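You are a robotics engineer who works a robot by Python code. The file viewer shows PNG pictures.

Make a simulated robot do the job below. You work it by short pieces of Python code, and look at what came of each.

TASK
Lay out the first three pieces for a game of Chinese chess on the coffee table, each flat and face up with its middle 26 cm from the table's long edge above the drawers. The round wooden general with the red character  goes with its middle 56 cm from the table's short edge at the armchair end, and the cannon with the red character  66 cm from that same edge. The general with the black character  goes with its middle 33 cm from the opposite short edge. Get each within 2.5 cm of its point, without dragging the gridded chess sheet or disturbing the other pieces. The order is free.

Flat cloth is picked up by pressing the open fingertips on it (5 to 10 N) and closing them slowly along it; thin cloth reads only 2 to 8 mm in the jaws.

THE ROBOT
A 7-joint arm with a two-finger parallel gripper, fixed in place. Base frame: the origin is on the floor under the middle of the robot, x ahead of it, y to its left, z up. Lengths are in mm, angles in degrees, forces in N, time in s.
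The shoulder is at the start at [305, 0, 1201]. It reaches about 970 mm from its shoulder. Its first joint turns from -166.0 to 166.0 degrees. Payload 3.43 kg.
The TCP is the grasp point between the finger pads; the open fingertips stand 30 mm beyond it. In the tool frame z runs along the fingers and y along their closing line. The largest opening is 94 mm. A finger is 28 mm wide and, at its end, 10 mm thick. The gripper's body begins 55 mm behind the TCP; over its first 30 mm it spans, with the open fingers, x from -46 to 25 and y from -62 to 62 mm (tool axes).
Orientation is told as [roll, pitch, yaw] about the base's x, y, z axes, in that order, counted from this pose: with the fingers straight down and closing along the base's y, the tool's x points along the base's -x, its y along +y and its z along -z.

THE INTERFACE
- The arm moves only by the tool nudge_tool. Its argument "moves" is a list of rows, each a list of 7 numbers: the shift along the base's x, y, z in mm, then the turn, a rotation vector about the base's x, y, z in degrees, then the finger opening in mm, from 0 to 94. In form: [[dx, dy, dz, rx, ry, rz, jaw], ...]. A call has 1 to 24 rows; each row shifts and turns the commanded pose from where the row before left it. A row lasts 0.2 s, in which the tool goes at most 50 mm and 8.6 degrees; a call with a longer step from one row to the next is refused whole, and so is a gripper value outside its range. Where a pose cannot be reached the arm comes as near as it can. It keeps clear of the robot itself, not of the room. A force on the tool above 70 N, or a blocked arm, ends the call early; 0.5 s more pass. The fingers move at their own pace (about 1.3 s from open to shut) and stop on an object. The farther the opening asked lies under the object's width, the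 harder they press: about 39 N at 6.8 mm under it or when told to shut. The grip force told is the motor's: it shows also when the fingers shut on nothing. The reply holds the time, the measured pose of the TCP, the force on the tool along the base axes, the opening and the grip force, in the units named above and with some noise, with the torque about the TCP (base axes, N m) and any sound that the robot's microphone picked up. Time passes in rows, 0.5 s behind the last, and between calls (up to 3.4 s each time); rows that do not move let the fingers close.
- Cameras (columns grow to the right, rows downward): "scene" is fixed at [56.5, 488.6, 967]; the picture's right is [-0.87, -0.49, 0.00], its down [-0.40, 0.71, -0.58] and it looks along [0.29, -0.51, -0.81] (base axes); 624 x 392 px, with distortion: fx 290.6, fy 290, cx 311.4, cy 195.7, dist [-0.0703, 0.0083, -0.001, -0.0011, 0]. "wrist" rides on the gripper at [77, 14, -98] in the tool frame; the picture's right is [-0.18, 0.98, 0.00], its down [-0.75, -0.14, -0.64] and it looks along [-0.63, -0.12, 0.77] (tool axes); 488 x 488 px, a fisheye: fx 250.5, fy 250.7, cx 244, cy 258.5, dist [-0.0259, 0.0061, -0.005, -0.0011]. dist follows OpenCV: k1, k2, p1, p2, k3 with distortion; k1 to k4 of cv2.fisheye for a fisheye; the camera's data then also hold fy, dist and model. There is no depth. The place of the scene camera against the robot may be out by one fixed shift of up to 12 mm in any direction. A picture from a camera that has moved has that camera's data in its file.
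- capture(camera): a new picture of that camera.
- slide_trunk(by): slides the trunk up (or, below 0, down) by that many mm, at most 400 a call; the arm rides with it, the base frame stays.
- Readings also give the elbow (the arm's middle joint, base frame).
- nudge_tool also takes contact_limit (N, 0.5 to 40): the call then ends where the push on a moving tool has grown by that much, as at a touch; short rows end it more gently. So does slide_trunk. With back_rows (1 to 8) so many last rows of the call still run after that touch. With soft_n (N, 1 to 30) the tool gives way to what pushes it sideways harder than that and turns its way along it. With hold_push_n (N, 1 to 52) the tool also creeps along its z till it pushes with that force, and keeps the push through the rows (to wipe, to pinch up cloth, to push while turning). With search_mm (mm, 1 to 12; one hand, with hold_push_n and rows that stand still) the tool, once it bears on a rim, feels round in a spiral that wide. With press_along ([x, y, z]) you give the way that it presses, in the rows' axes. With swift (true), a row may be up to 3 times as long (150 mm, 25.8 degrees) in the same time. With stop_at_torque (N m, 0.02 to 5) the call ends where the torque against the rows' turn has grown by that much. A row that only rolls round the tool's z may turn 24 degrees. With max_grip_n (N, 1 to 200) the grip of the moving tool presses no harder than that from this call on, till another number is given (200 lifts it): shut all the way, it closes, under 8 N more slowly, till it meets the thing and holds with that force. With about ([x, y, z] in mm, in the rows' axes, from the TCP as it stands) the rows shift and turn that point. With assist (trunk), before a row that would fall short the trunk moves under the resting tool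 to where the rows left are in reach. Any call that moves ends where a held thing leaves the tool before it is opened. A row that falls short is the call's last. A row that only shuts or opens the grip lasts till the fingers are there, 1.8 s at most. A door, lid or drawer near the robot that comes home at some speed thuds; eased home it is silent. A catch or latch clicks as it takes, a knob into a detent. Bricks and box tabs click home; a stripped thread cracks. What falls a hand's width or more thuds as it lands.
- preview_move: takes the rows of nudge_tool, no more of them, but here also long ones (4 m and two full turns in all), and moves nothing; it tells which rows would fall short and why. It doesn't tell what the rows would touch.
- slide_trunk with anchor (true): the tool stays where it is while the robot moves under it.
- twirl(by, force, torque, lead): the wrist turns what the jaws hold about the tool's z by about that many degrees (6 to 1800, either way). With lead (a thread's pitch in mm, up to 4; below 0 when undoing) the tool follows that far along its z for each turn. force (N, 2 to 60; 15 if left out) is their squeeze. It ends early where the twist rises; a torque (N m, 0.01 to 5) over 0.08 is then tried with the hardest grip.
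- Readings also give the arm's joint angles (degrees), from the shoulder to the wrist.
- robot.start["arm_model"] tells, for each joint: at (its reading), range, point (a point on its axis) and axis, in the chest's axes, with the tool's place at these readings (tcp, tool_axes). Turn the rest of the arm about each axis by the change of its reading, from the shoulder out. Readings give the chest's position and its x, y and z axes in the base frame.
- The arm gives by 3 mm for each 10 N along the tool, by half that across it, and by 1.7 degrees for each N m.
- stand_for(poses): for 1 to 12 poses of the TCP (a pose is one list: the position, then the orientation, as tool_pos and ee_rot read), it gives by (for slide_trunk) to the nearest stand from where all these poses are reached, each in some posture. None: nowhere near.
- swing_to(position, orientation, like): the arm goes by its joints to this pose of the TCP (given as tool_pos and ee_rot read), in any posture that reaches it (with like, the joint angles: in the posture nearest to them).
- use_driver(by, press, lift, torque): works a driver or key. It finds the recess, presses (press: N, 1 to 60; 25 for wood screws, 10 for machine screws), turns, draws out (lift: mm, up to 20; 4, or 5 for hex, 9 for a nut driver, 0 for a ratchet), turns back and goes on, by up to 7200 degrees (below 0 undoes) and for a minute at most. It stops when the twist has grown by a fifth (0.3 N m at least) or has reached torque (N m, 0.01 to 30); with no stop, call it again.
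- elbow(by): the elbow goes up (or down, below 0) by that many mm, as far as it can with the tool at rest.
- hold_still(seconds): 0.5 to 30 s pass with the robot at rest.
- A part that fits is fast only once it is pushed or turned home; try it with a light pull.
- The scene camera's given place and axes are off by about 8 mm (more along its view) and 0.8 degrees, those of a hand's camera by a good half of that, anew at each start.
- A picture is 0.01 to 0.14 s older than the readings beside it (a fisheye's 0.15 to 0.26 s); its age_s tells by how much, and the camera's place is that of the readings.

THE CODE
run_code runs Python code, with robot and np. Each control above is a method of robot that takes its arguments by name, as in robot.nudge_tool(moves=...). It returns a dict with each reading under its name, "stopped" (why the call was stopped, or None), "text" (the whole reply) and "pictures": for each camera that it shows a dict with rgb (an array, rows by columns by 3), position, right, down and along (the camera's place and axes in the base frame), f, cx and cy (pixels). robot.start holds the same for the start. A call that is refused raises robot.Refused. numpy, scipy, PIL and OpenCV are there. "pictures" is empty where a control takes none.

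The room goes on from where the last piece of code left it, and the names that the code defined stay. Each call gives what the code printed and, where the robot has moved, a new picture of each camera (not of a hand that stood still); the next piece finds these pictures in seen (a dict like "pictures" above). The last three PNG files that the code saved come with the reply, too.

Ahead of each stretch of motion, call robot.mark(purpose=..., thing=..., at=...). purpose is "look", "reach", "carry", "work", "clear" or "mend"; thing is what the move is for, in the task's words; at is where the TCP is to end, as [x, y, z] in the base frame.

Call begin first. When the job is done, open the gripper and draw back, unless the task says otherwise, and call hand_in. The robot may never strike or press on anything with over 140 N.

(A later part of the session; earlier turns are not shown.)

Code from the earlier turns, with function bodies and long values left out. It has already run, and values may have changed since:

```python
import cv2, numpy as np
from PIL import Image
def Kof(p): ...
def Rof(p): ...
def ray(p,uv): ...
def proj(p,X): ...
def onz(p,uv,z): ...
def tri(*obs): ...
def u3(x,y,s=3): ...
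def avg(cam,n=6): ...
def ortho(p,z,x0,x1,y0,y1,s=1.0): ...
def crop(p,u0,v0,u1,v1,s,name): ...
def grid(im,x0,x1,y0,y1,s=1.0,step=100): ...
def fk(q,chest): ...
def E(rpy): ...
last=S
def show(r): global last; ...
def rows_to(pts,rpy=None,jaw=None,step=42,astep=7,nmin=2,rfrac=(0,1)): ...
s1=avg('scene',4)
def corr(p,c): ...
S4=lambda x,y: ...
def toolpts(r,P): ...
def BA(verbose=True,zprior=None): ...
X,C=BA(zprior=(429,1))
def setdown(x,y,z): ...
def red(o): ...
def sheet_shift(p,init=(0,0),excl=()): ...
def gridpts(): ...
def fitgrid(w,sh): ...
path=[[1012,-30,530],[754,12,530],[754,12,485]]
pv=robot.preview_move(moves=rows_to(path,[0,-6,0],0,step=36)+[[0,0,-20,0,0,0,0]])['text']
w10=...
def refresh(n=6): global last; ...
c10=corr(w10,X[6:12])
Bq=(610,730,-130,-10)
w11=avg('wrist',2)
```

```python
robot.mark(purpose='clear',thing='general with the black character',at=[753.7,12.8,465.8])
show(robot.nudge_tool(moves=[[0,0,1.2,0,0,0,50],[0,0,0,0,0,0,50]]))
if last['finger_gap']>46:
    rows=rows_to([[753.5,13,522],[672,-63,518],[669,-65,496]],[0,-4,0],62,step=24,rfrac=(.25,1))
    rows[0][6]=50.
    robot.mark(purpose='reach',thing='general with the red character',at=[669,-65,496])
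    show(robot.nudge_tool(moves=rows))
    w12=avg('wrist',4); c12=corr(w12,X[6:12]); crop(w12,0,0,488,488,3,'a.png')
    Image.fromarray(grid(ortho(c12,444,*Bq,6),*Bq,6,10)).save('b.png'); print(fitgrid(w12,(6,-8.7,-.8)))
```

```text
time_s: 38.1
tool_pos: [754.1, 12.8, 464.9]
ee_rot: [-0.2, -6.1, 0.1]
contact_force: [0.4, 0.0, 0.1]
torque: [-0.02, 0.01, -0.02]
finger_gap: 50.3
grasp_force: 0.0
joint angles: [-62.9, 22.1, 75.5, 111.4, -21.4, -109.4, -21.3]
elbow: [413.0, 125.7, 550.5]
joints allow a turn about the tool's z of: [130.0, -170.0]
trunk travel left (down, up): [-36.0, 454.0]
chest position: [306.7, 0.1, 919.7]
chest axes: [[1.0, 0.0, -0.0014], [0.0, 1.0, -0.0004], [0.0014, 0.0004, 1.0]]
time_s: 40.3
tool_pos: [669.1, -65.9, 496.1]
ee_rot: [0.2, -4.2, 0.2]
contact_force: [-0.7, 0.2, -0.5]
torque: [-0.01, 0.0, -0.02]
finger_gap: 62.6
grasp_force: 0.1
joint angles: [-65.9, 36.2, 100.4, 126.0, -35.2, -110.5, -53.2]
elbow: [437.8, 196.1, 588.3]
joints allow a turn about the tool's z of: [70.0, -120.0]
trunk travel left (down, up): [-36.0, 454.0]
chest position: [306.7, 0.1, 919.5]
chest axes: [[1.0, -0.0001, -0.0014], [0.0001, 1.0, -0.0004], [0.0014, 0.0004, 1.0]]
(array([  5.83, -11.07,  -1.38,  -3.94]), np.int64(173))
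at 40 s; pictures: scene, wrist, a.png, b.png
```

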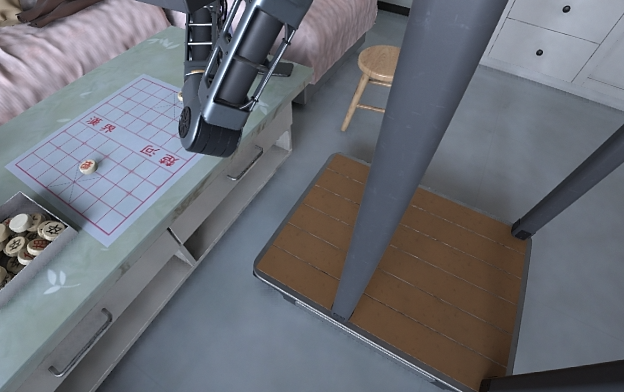

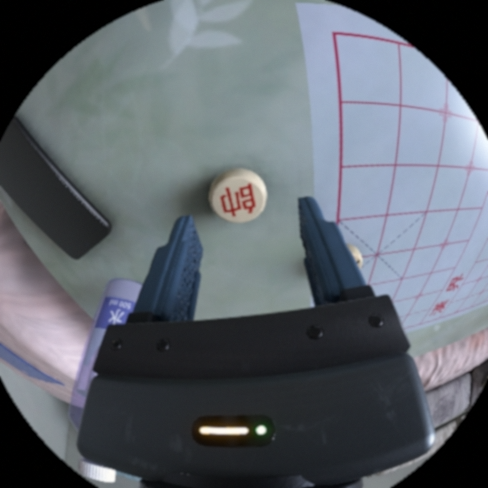

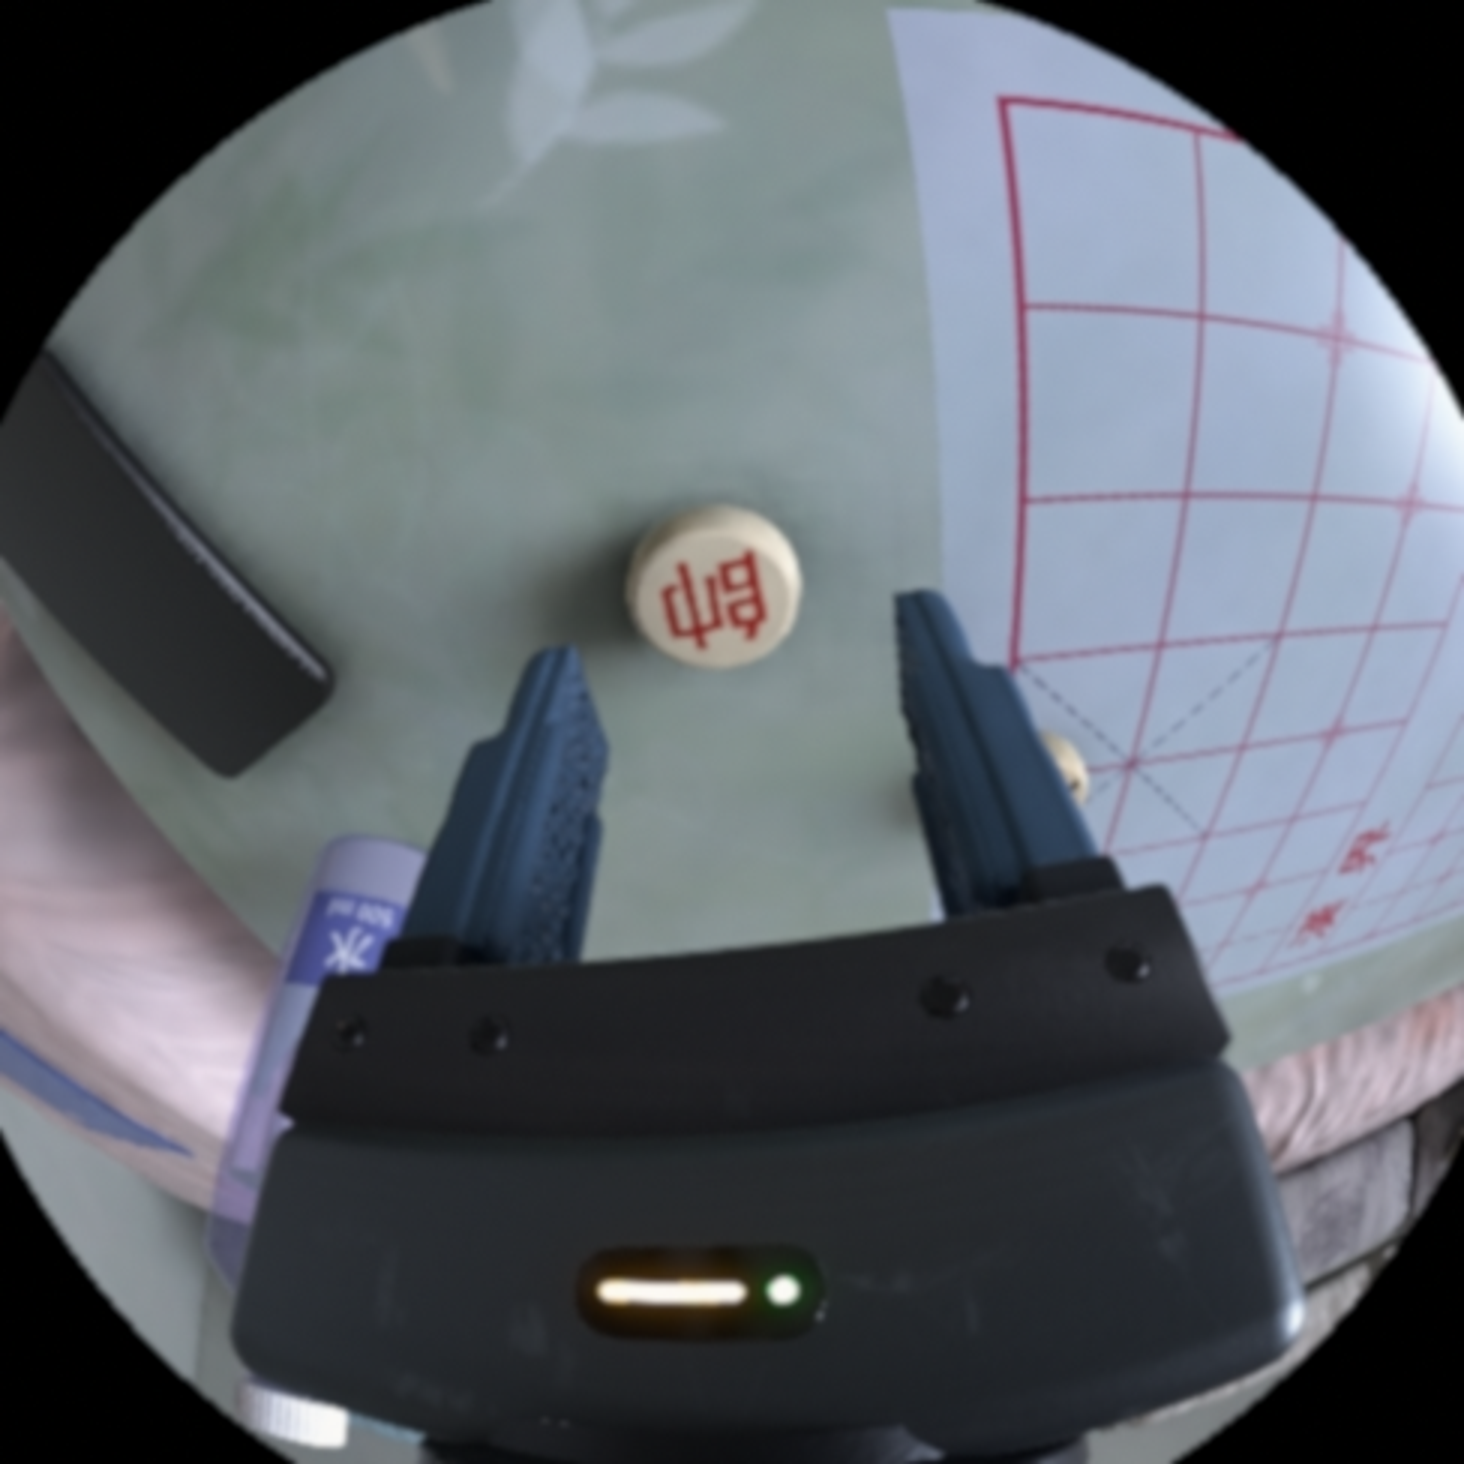

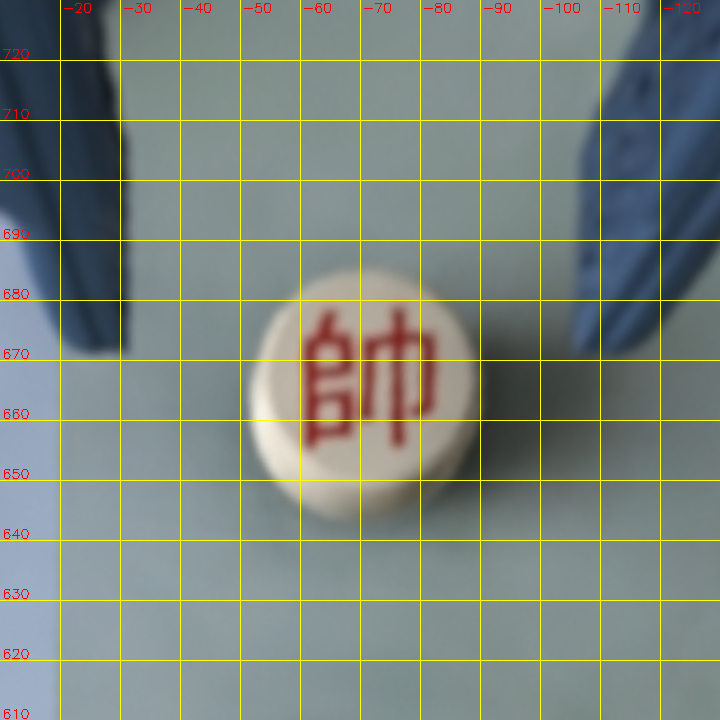

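```python
rows=rows_to([[667,-71,481],[667,-71,463.5]],[0,-4,0],62,step=9)
robot.mark(purpose='reach',thing='general with the red character',at=[667,-71,463.5])
show(robot.nudge_tool(moves=rows))
w13=avg('wrist',4); crop(w13,130,130,370,330,5,'a.png'); print(fitgrid(w13,(6,-8.7,-.8)))
path=[[667,-70,560],[750,420,555],[757,441,530],[757,441,510]]
rows=rows_to(path,[0,-4,90],0,step=42,astep=7.5,rfrac=(.1,.92)); print(len(rows),np.round(rows[:4],1)); print(robot.preview_move(moves=rows+[[0,0,-45,0,0,0,0]])['text'])
```

```text
time_s: 41.6
tool_pos: [668.0, -70.0, 462.9]
ee_rot: [-0.1, -3.7, -0.3]
contact_force: [-1.0, 0.7, -0.4]
torque: [0.01, -0.02, 0.0]
finger_gap: 62.6
grasp_force: 0.0
joint angles: [-65.1, 41.6, 106.8, 122.8, -37.7, -102.0, -57.8]
elbow: [445.9, 220.5, 611.6]
joints allow a turn about the tool's z of: [50.0, -140.0]
trunk travel left (down, up): [-36.0, 454.0]
chest position: [306.7, 0.1, 919.5]
chest axes: [[1.0, 0.0, -0.0014], [0.0, 1.0, -0.0005], [0.0014, 0.0005, 1.0]]
(array([ 6.39, -9.17, -1.22, -3.65]), np.int64(84))
17 [[-0.1  0.  13.9  0.  -0.   0.   0. ]
 [-0.   1.6 29.7  0.  -0.   0.   0. ]
 [ 3.7 23.9 29.4  0.  -0.   4.2  0. ]
 [ 6.2 37.4 11.6  0.  -0.   7.2  0. ]]
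every row is in reach
at 42 s; pictures: scene, wrist, a.png
```

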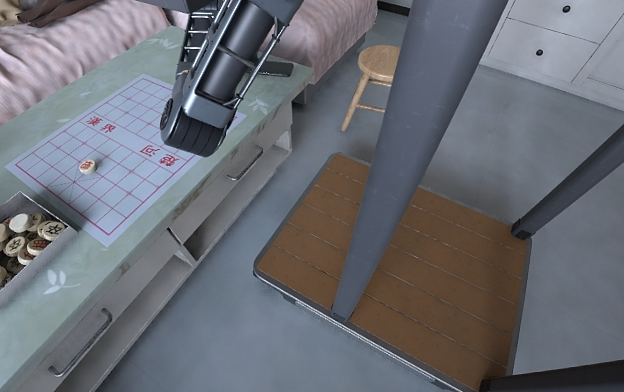

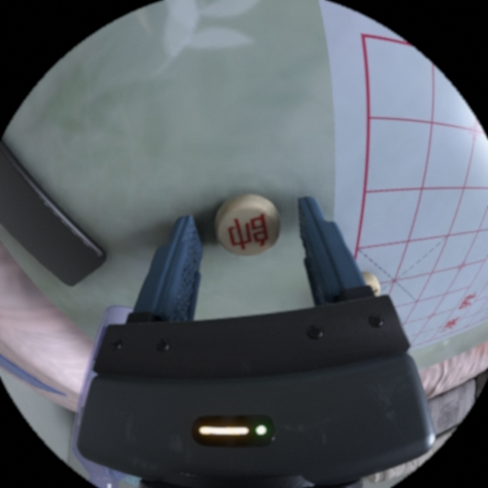

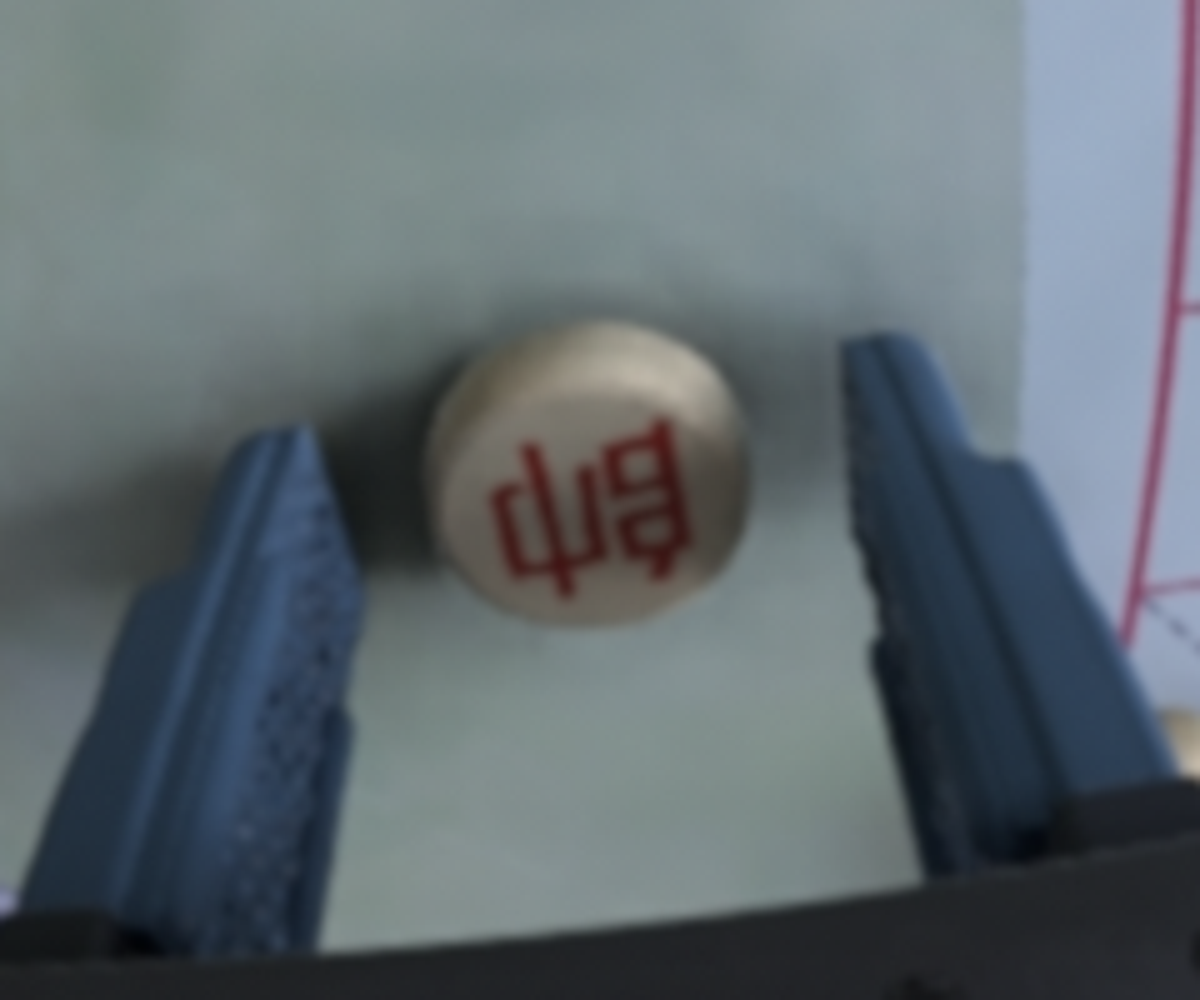

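```python
show(robot.nudge_tool(moves=[[0,0,0,0,0,0,0]],max_grip_n=15)); rg=last
wg=avg('wrist',2); crop(wg,130,130,370,330,4,'a.png')
if 33<last['finger_gap']<44:
    rows=rows_to(path,[0,-4,90],0,step=42,astep=7.5,rfrac=(.1,.92))
    robot.mark(purpose='carry',thing='general with the red character',at=[757,441,510])
    show(robot.nudge_tool(moves=rows)); r14=last
    w14=avg('wrist',4); crop(w14,0,0,488,488,3,'b.png'); print(fitgrid(w14,(6,-8.7,-.8)))
    s14=avg('scene',2); crop(s14,0,40,260,290,5,'c.png')
```

```text
time_s: 43.6
tool_pos: [666.8, -70.4, 463.6]
ee_rot: [-0.1, -3.7, -0.3]
contact_force: [-0.3, -0.7, -0.4]
mean force: [0.08, 0.13, -0.02]
torque: [0.01, 0.02, 0.02]
finger_gap: 39.7
grasp_force: 13.1
joint angles: [-65.0, 41.6, 106.7, 122.8, -37.7, -102.2, -57.9]
elbow: [445.9, 220.5, 611.6]
joints allow a turn about the tool's z of: [50.0, -140.0]
trunk travel left (down, up): [-36.0, 454.0]
chest position: [306.7, 0.1, 919.5]
chest axes: [[1.0, 0.0, -0.0014], [0.0, 1.0, -0.0005], [0.0014, 0.0005, 1.0]]
time_s: 47.5
tool_pos: [756.8, 442.3, 509.6]
ee_rot: [0.2, -4.3, 90.0]
contact_force: [0.6, -0.1, -0.6]
torque: [0.01, 0.01, 0.0]
finger_gap: 39.7
grasp_force: 13.4
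joint angles: [-73.1, 48.1, 56.1, 74.2, -35.0, -101.3, -71.0]
elbow: [427.7, 291.4, 668.0]
joints allow a turn about the tool's z of: [10.0, -120.0]
trunk travel left (down, up): [-36.0, 454.0]
chest position: [306.5, 0.7, 918.9]
chest axes: [[1.0, 0.0001, -0.0014], [-0.0001, 1.0, -0.0011], [0.0014, 0.0011, 1.0]]
(array([  3.48, -10.16,  -1.34,  -2.27]), np.int64(781))
at 47 s; pictures: scene, wrist, a.png, b.png, c.png
```

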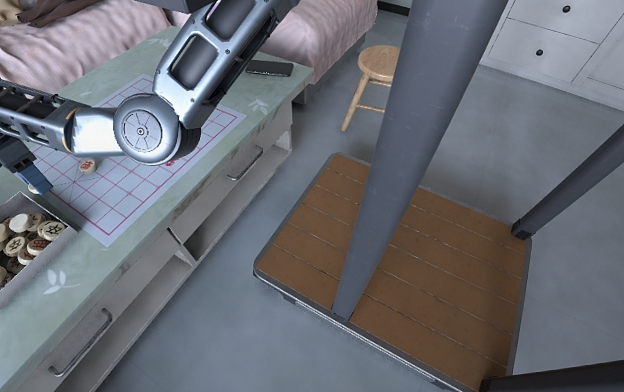

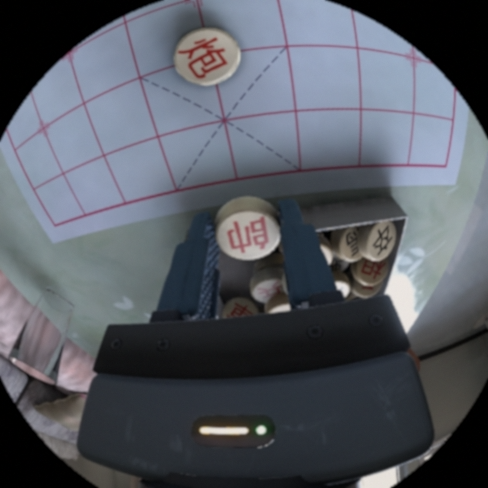

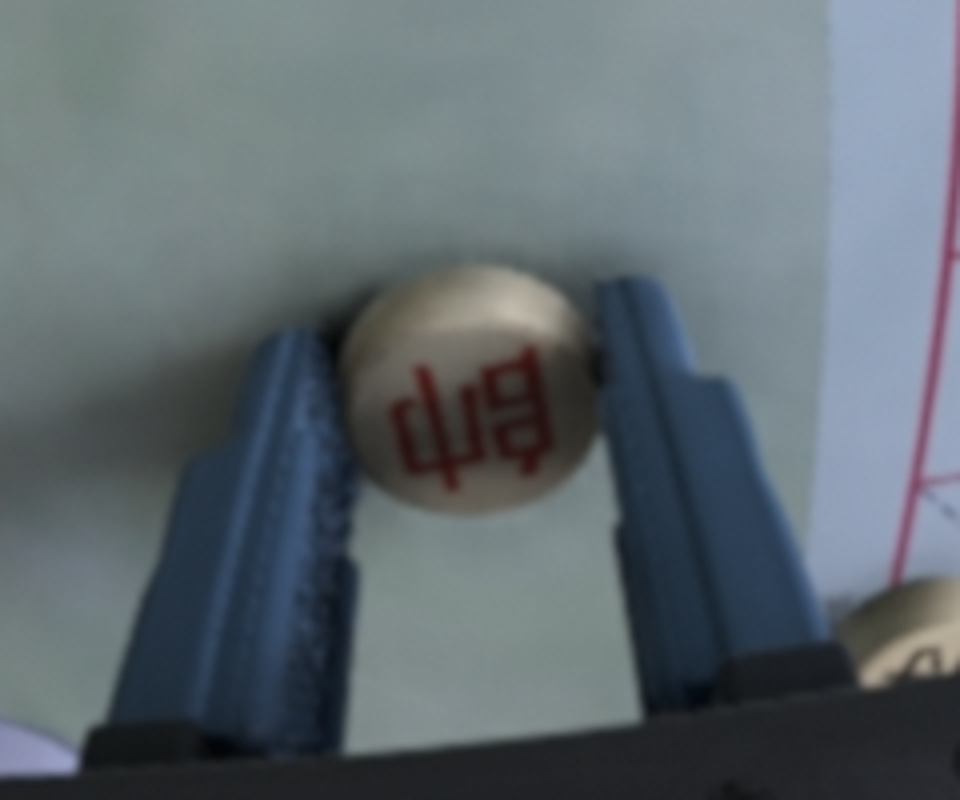

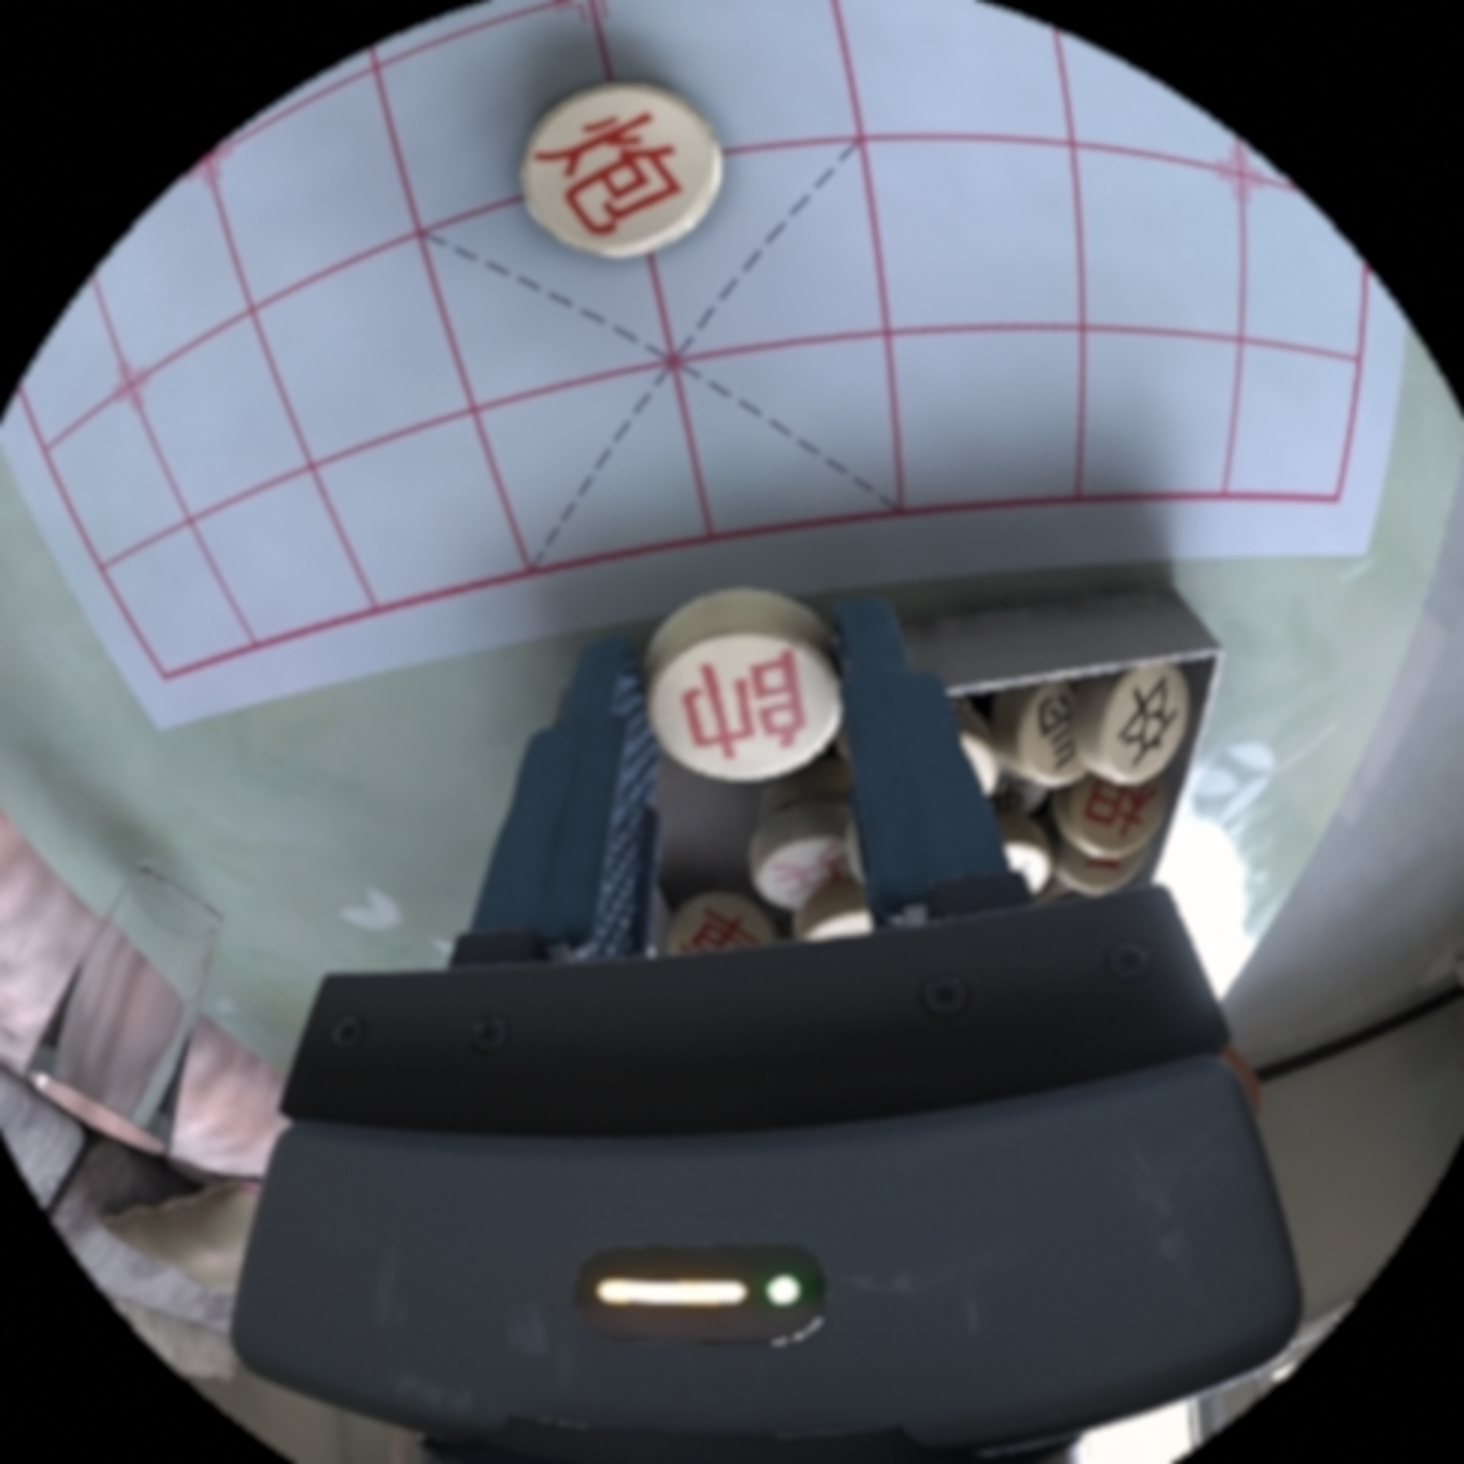

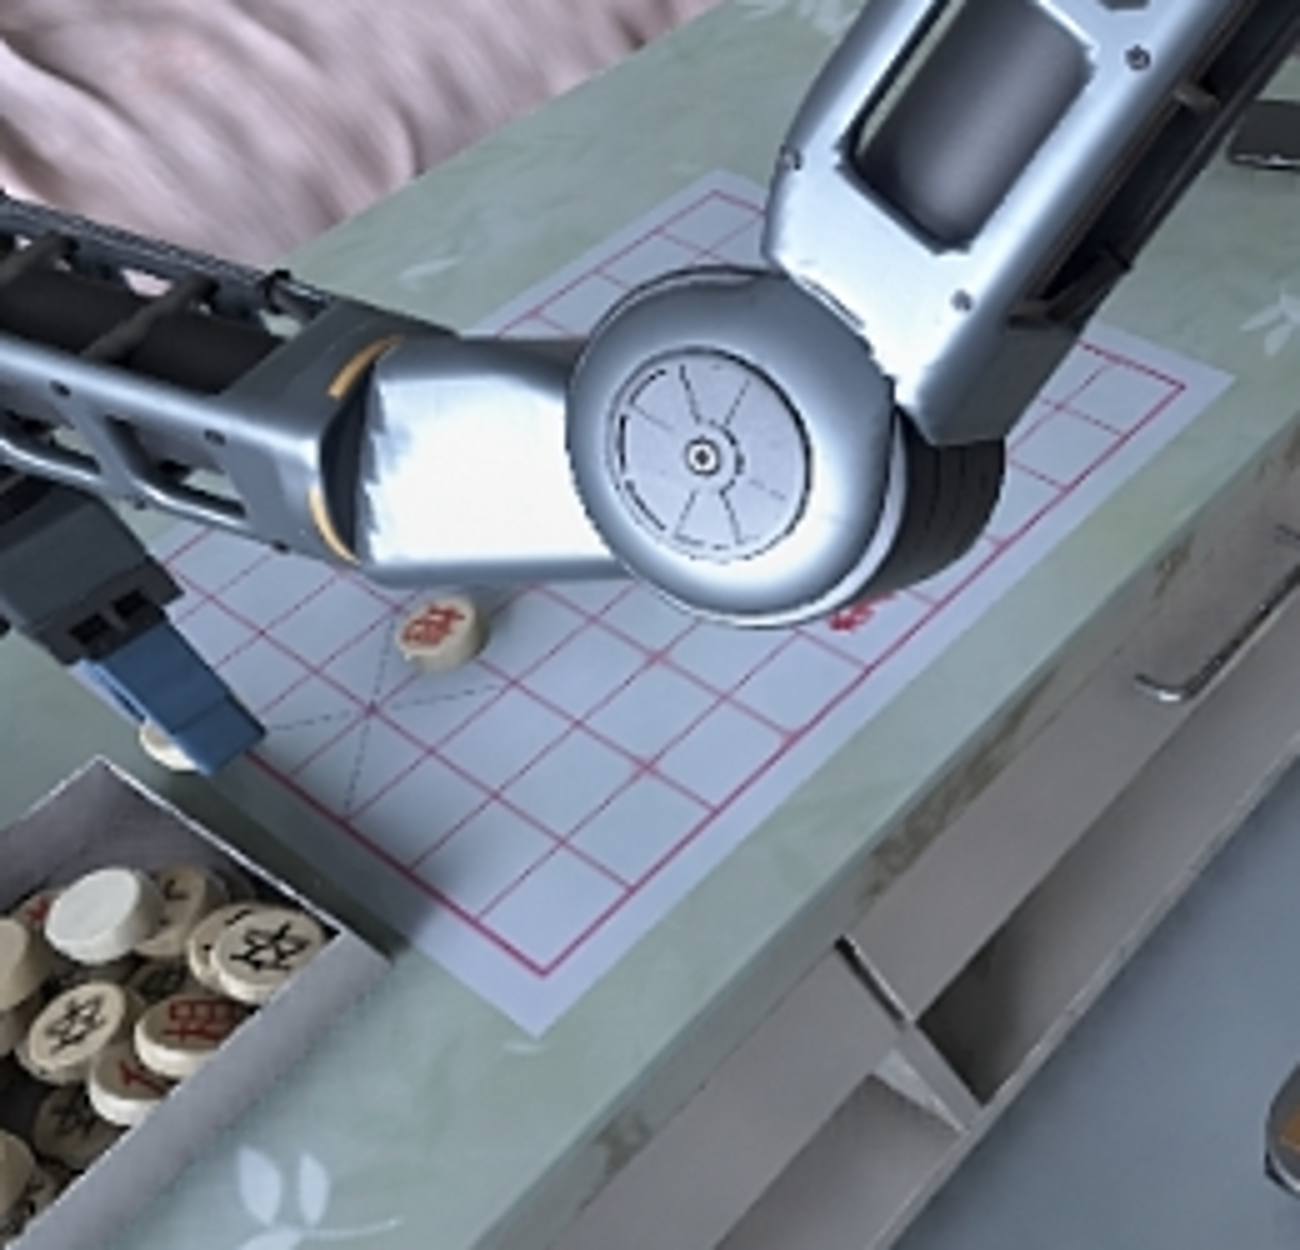

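```python
c14=corr(w14,X[6:12]); print('cannon',onz(c14,[u3(621,167)],442).round(1),'box rim',onz(c14,[u3(1220,652),u3(950,692)],458).round(1))
robot.mark(purpose='carry',thing='general with the red character',at=[757,442,464.6])
show(setdown(757,442,464.6))
w15=avg('wrist',4); crop(w15,130,130,370,330,4,'a.png'); print(fitgrid(w15,(6,-8.7,-.8)))
```

```text
cannon [[761.9 341.6 442. ]] box rim [[630.  470.8 458. ]
 [709.5 473.2 458. ]]
time_s: 50.0
tool_pos: [758.0, 439.6, 464.6]
ee_rot: [0.3, -4.3, 89.9]
contact_force: [-0.4, -0.4, -0.6]
torque: [0.0, -0.01, -0.02]
finger_gap: 39.7
grasp_force: 13.7
joint angles: [-72.1, 45.9, 56.4, 69.6, -32.9, -96.1, -69.3]
elbow: [429.2, 278.6, 655.5]
joints allow a turn about the tool's z of: [40.0, -120.0]
trunk travel left (down, up): [-36.0, 454.0]
chest position: [306.5, 0.7, 918.8]
chest axes: [[1.0, 0.0, -0.0014], [0.0, 1.0, -0.0011], [0.0014, 0.0011, 1.0]]
(array([ 5.55, -8.28, -1.2 , -2.43]), np.int64(529))
at 50 s; pictures: scene, wrist, a.png
```

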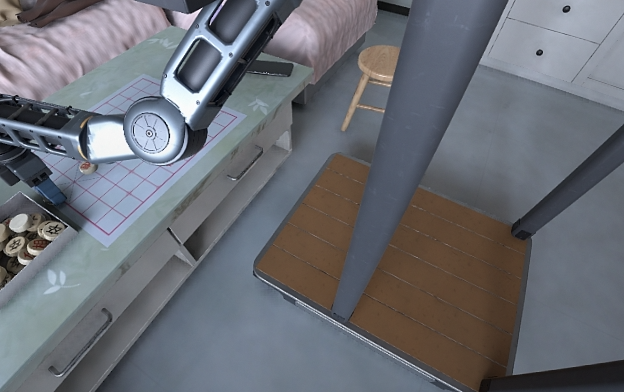

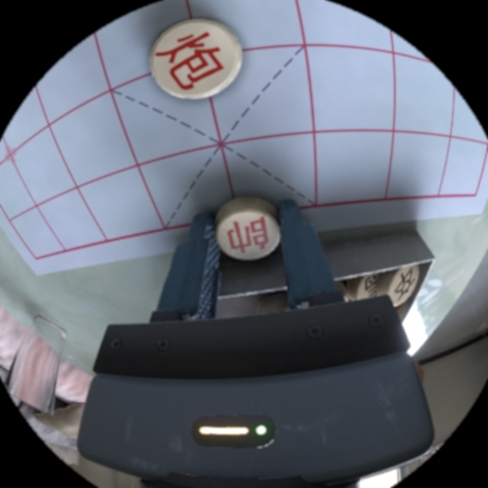

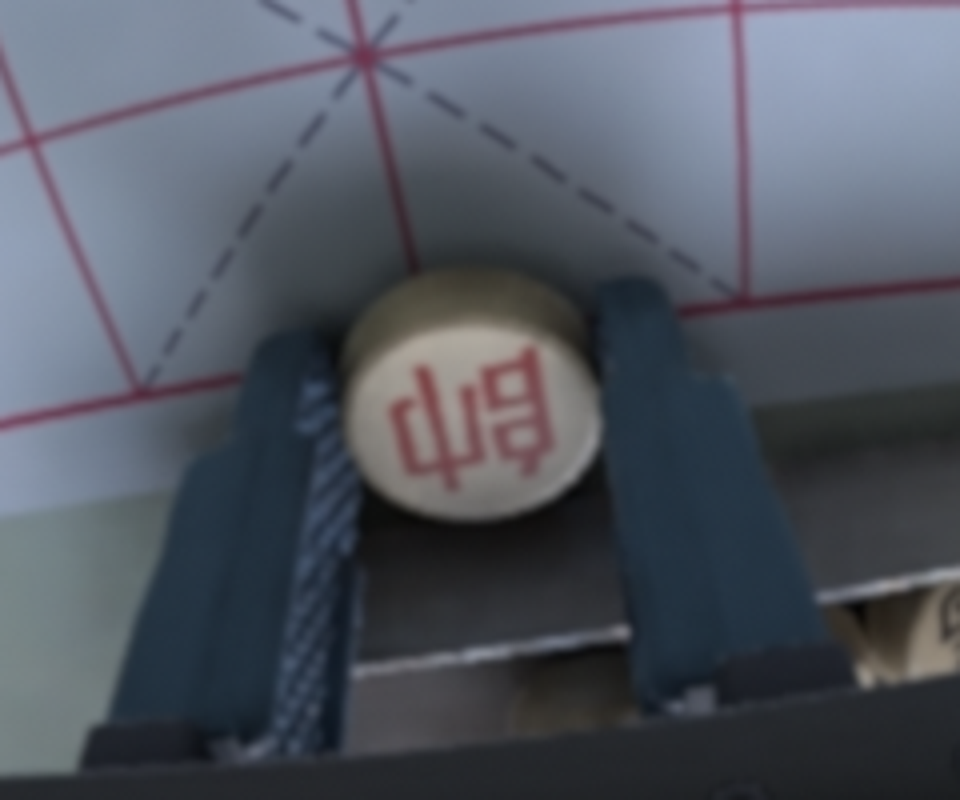

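```python
robot.mark(purpose='clear',thing='general with the red character',at=[758,436,775])
show(robot.nudge_tool(moves=[[0,0,0,0,0,0,50],[0,0,7,0,0,0,50],[0,-1,16,0,0,0,50],[0,-1,22,0,0,0,94],[0,-2,25,0,0,0,94]]))
if last['stopped'] is None: show(robot.slide_trunk(by=240))
sf=avg('scene',4); wf=avg('wrist',3); cf=corr(sf,X[:6])
print('sheet',sheet_shift(sf,(6,-9)))
Bf=(470,1050,-340,680)
o=ortho(cf,443,*Bf,1.6)
for x,y in((755,449),(755,349),(755,14)): cv2.circle(o,(int((Bf[3]-y)*1.6),int((Bf[1]-x)*1.6)),40,(0,255,0),1)
Image.fromarray(o).save('a.png')
Image.fromarray(np.hstack([s1['rgb'][:,:330],sf['rgb'][:,:330]])).resize((1980,1176),Image.BICUBIC).save('b.png')
```

```text
time_s: 52.2
tool_pos: [758.5, 437.8, 533.6]
ee_rot: [0.2, -4.2, 89.8]
contact_force: [-0.1, 0.1, -0.5]
torque: [0.0, -0.06, 0.01]
finger_gap: 93.7
grasp_force: 0.0
joint angles: [-72.9, 48.8, 54.8, 77.0, -35.6, -104.8, -71.9]
elbow: [427.8, 294.4, 670.4]
joints allow a turn about the tool's z of: [0.0, -150.0]
trunk travel left (down, up): [-36.0, 454.0]
chest position: [306.5, 0.7, 919.0]
chest axes: [[1.0, 0.0, -0.0014], [0.0, 1.0, -0.0011], [0.0014, 0.0011, 1.0]]
time_s: 55.7
tool_pos: [757.7, 438.1, 774.8]
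ee_rot: [0.2, -4.1, 89.9]
contact_force: [-0.4, 0.3, -0.8]
torque: [-0.01, -0.02, 0.03]
finger_gap: 93.7
grasp_force: 0.1
joint angles: [-73.2, 48.9, 55.3, 77.0, -35.9, -104.6, -72.0]
elbow: [430.0, 298.2, 913.6]
trunk travel left (down, up): [-276.0, 214.0]
chest position: [306.4, 1.6, 1159.9]
chest axes: [[1.0, 0.0, -0.0014], [0.0, 1.0, -0.0011], [0.0014, 0.0011, 1.0]]
sheet [ 5.51 -8.94 -1.03  0.04]
at 56 s; pictures: scene, wrist, a.png, b.png
```

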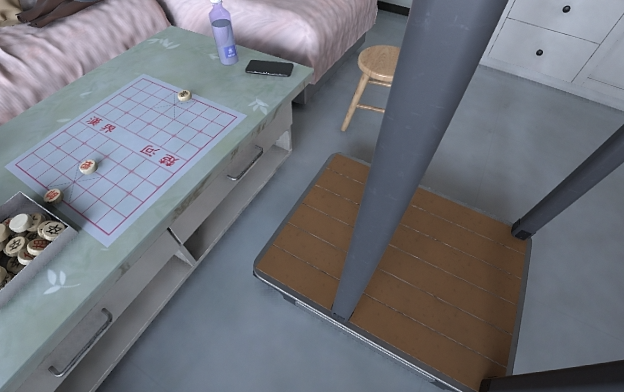

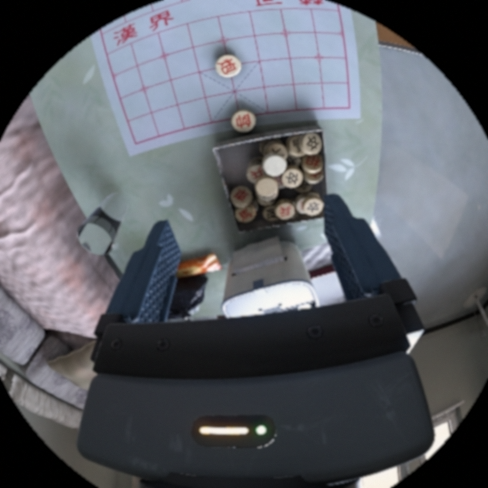

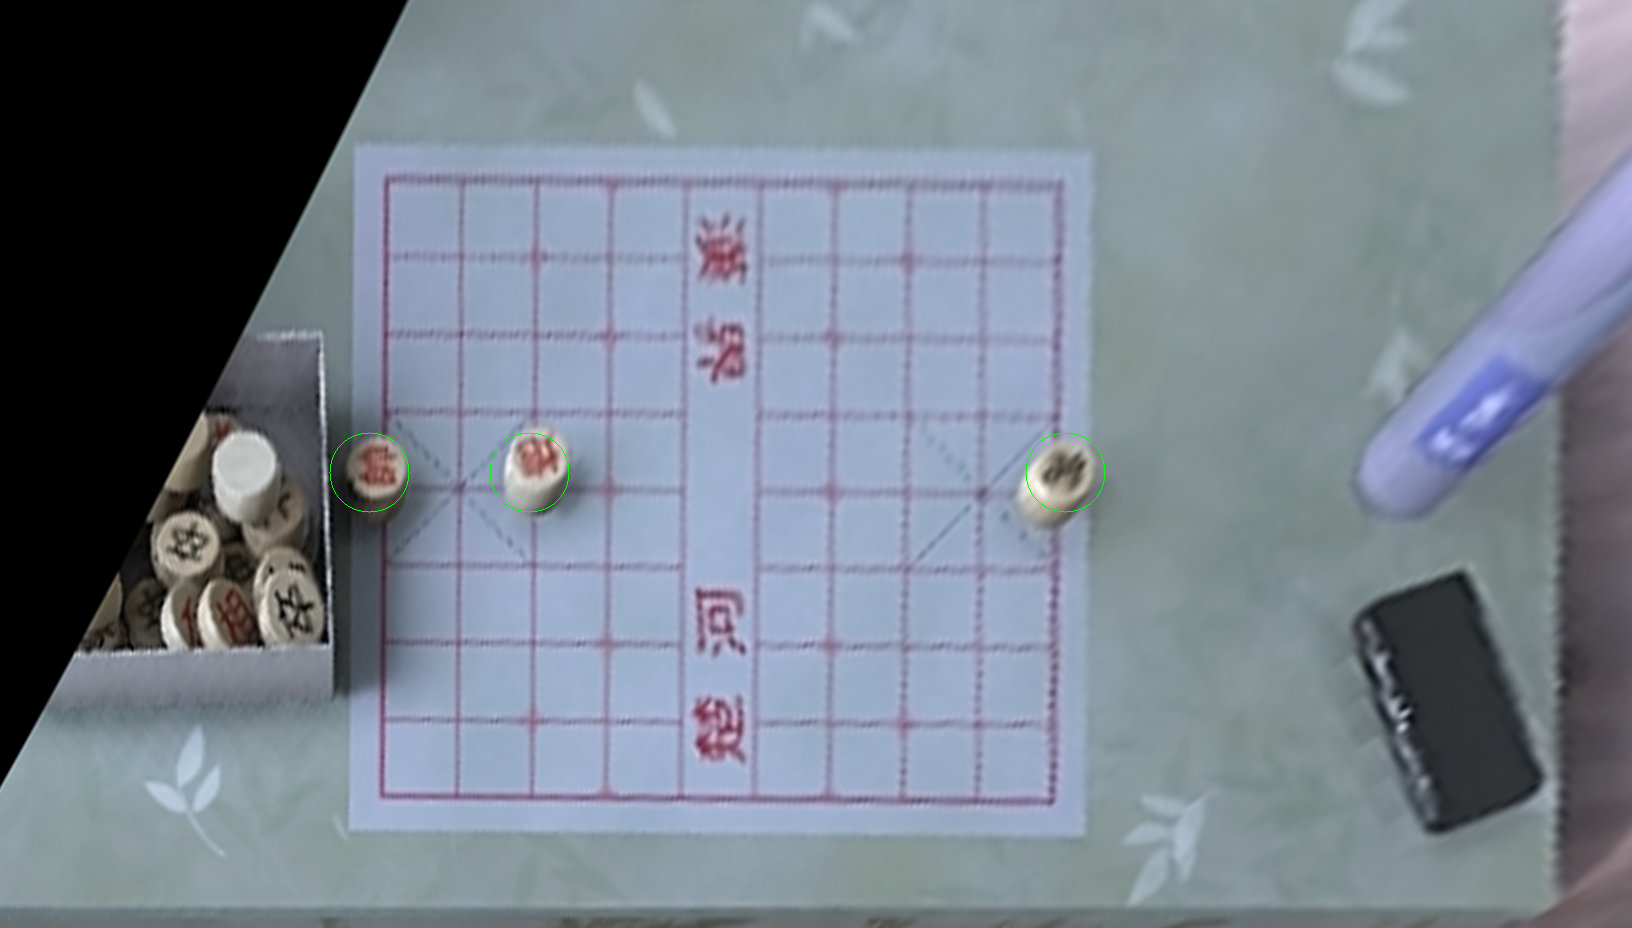

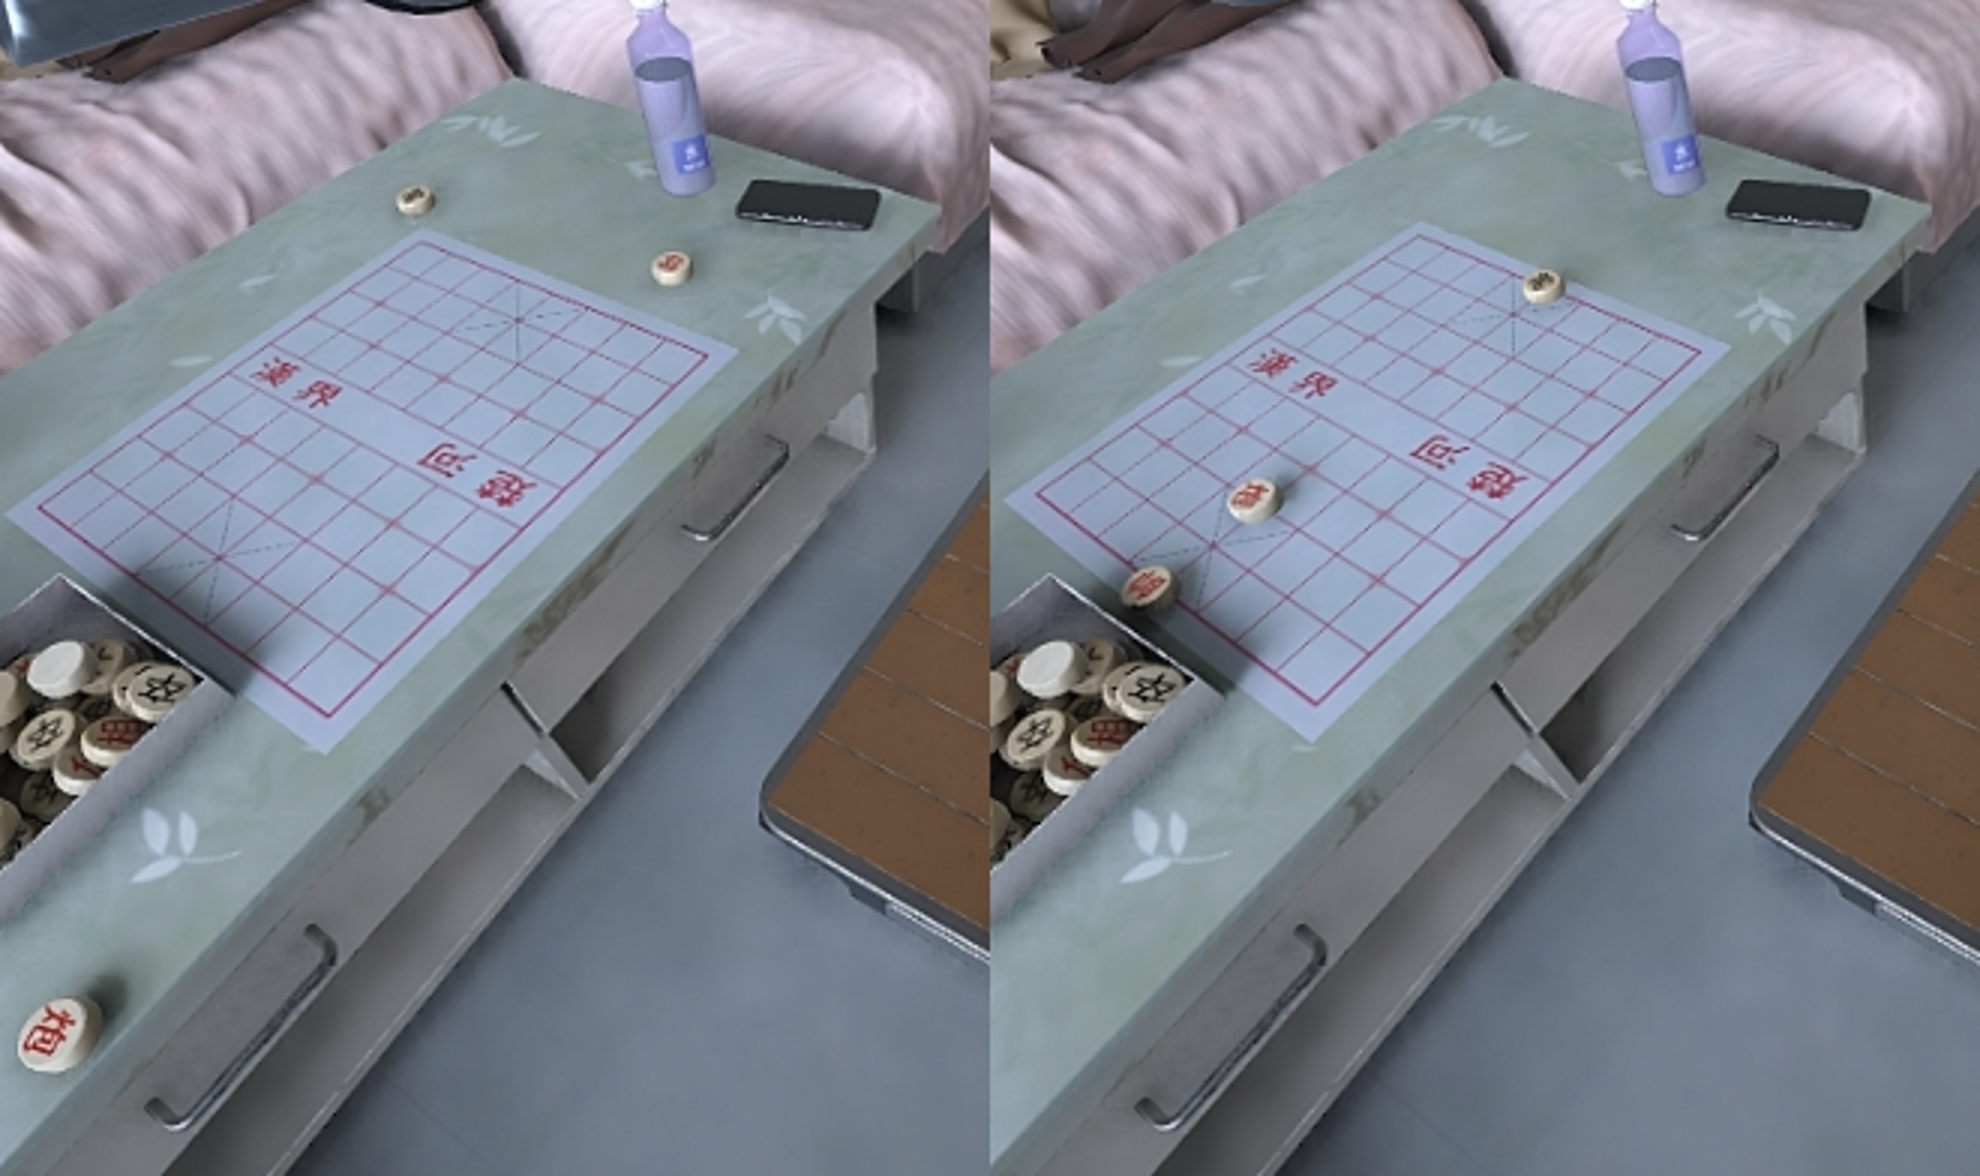

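Request:
hand_in()

```text
Handed in.
```

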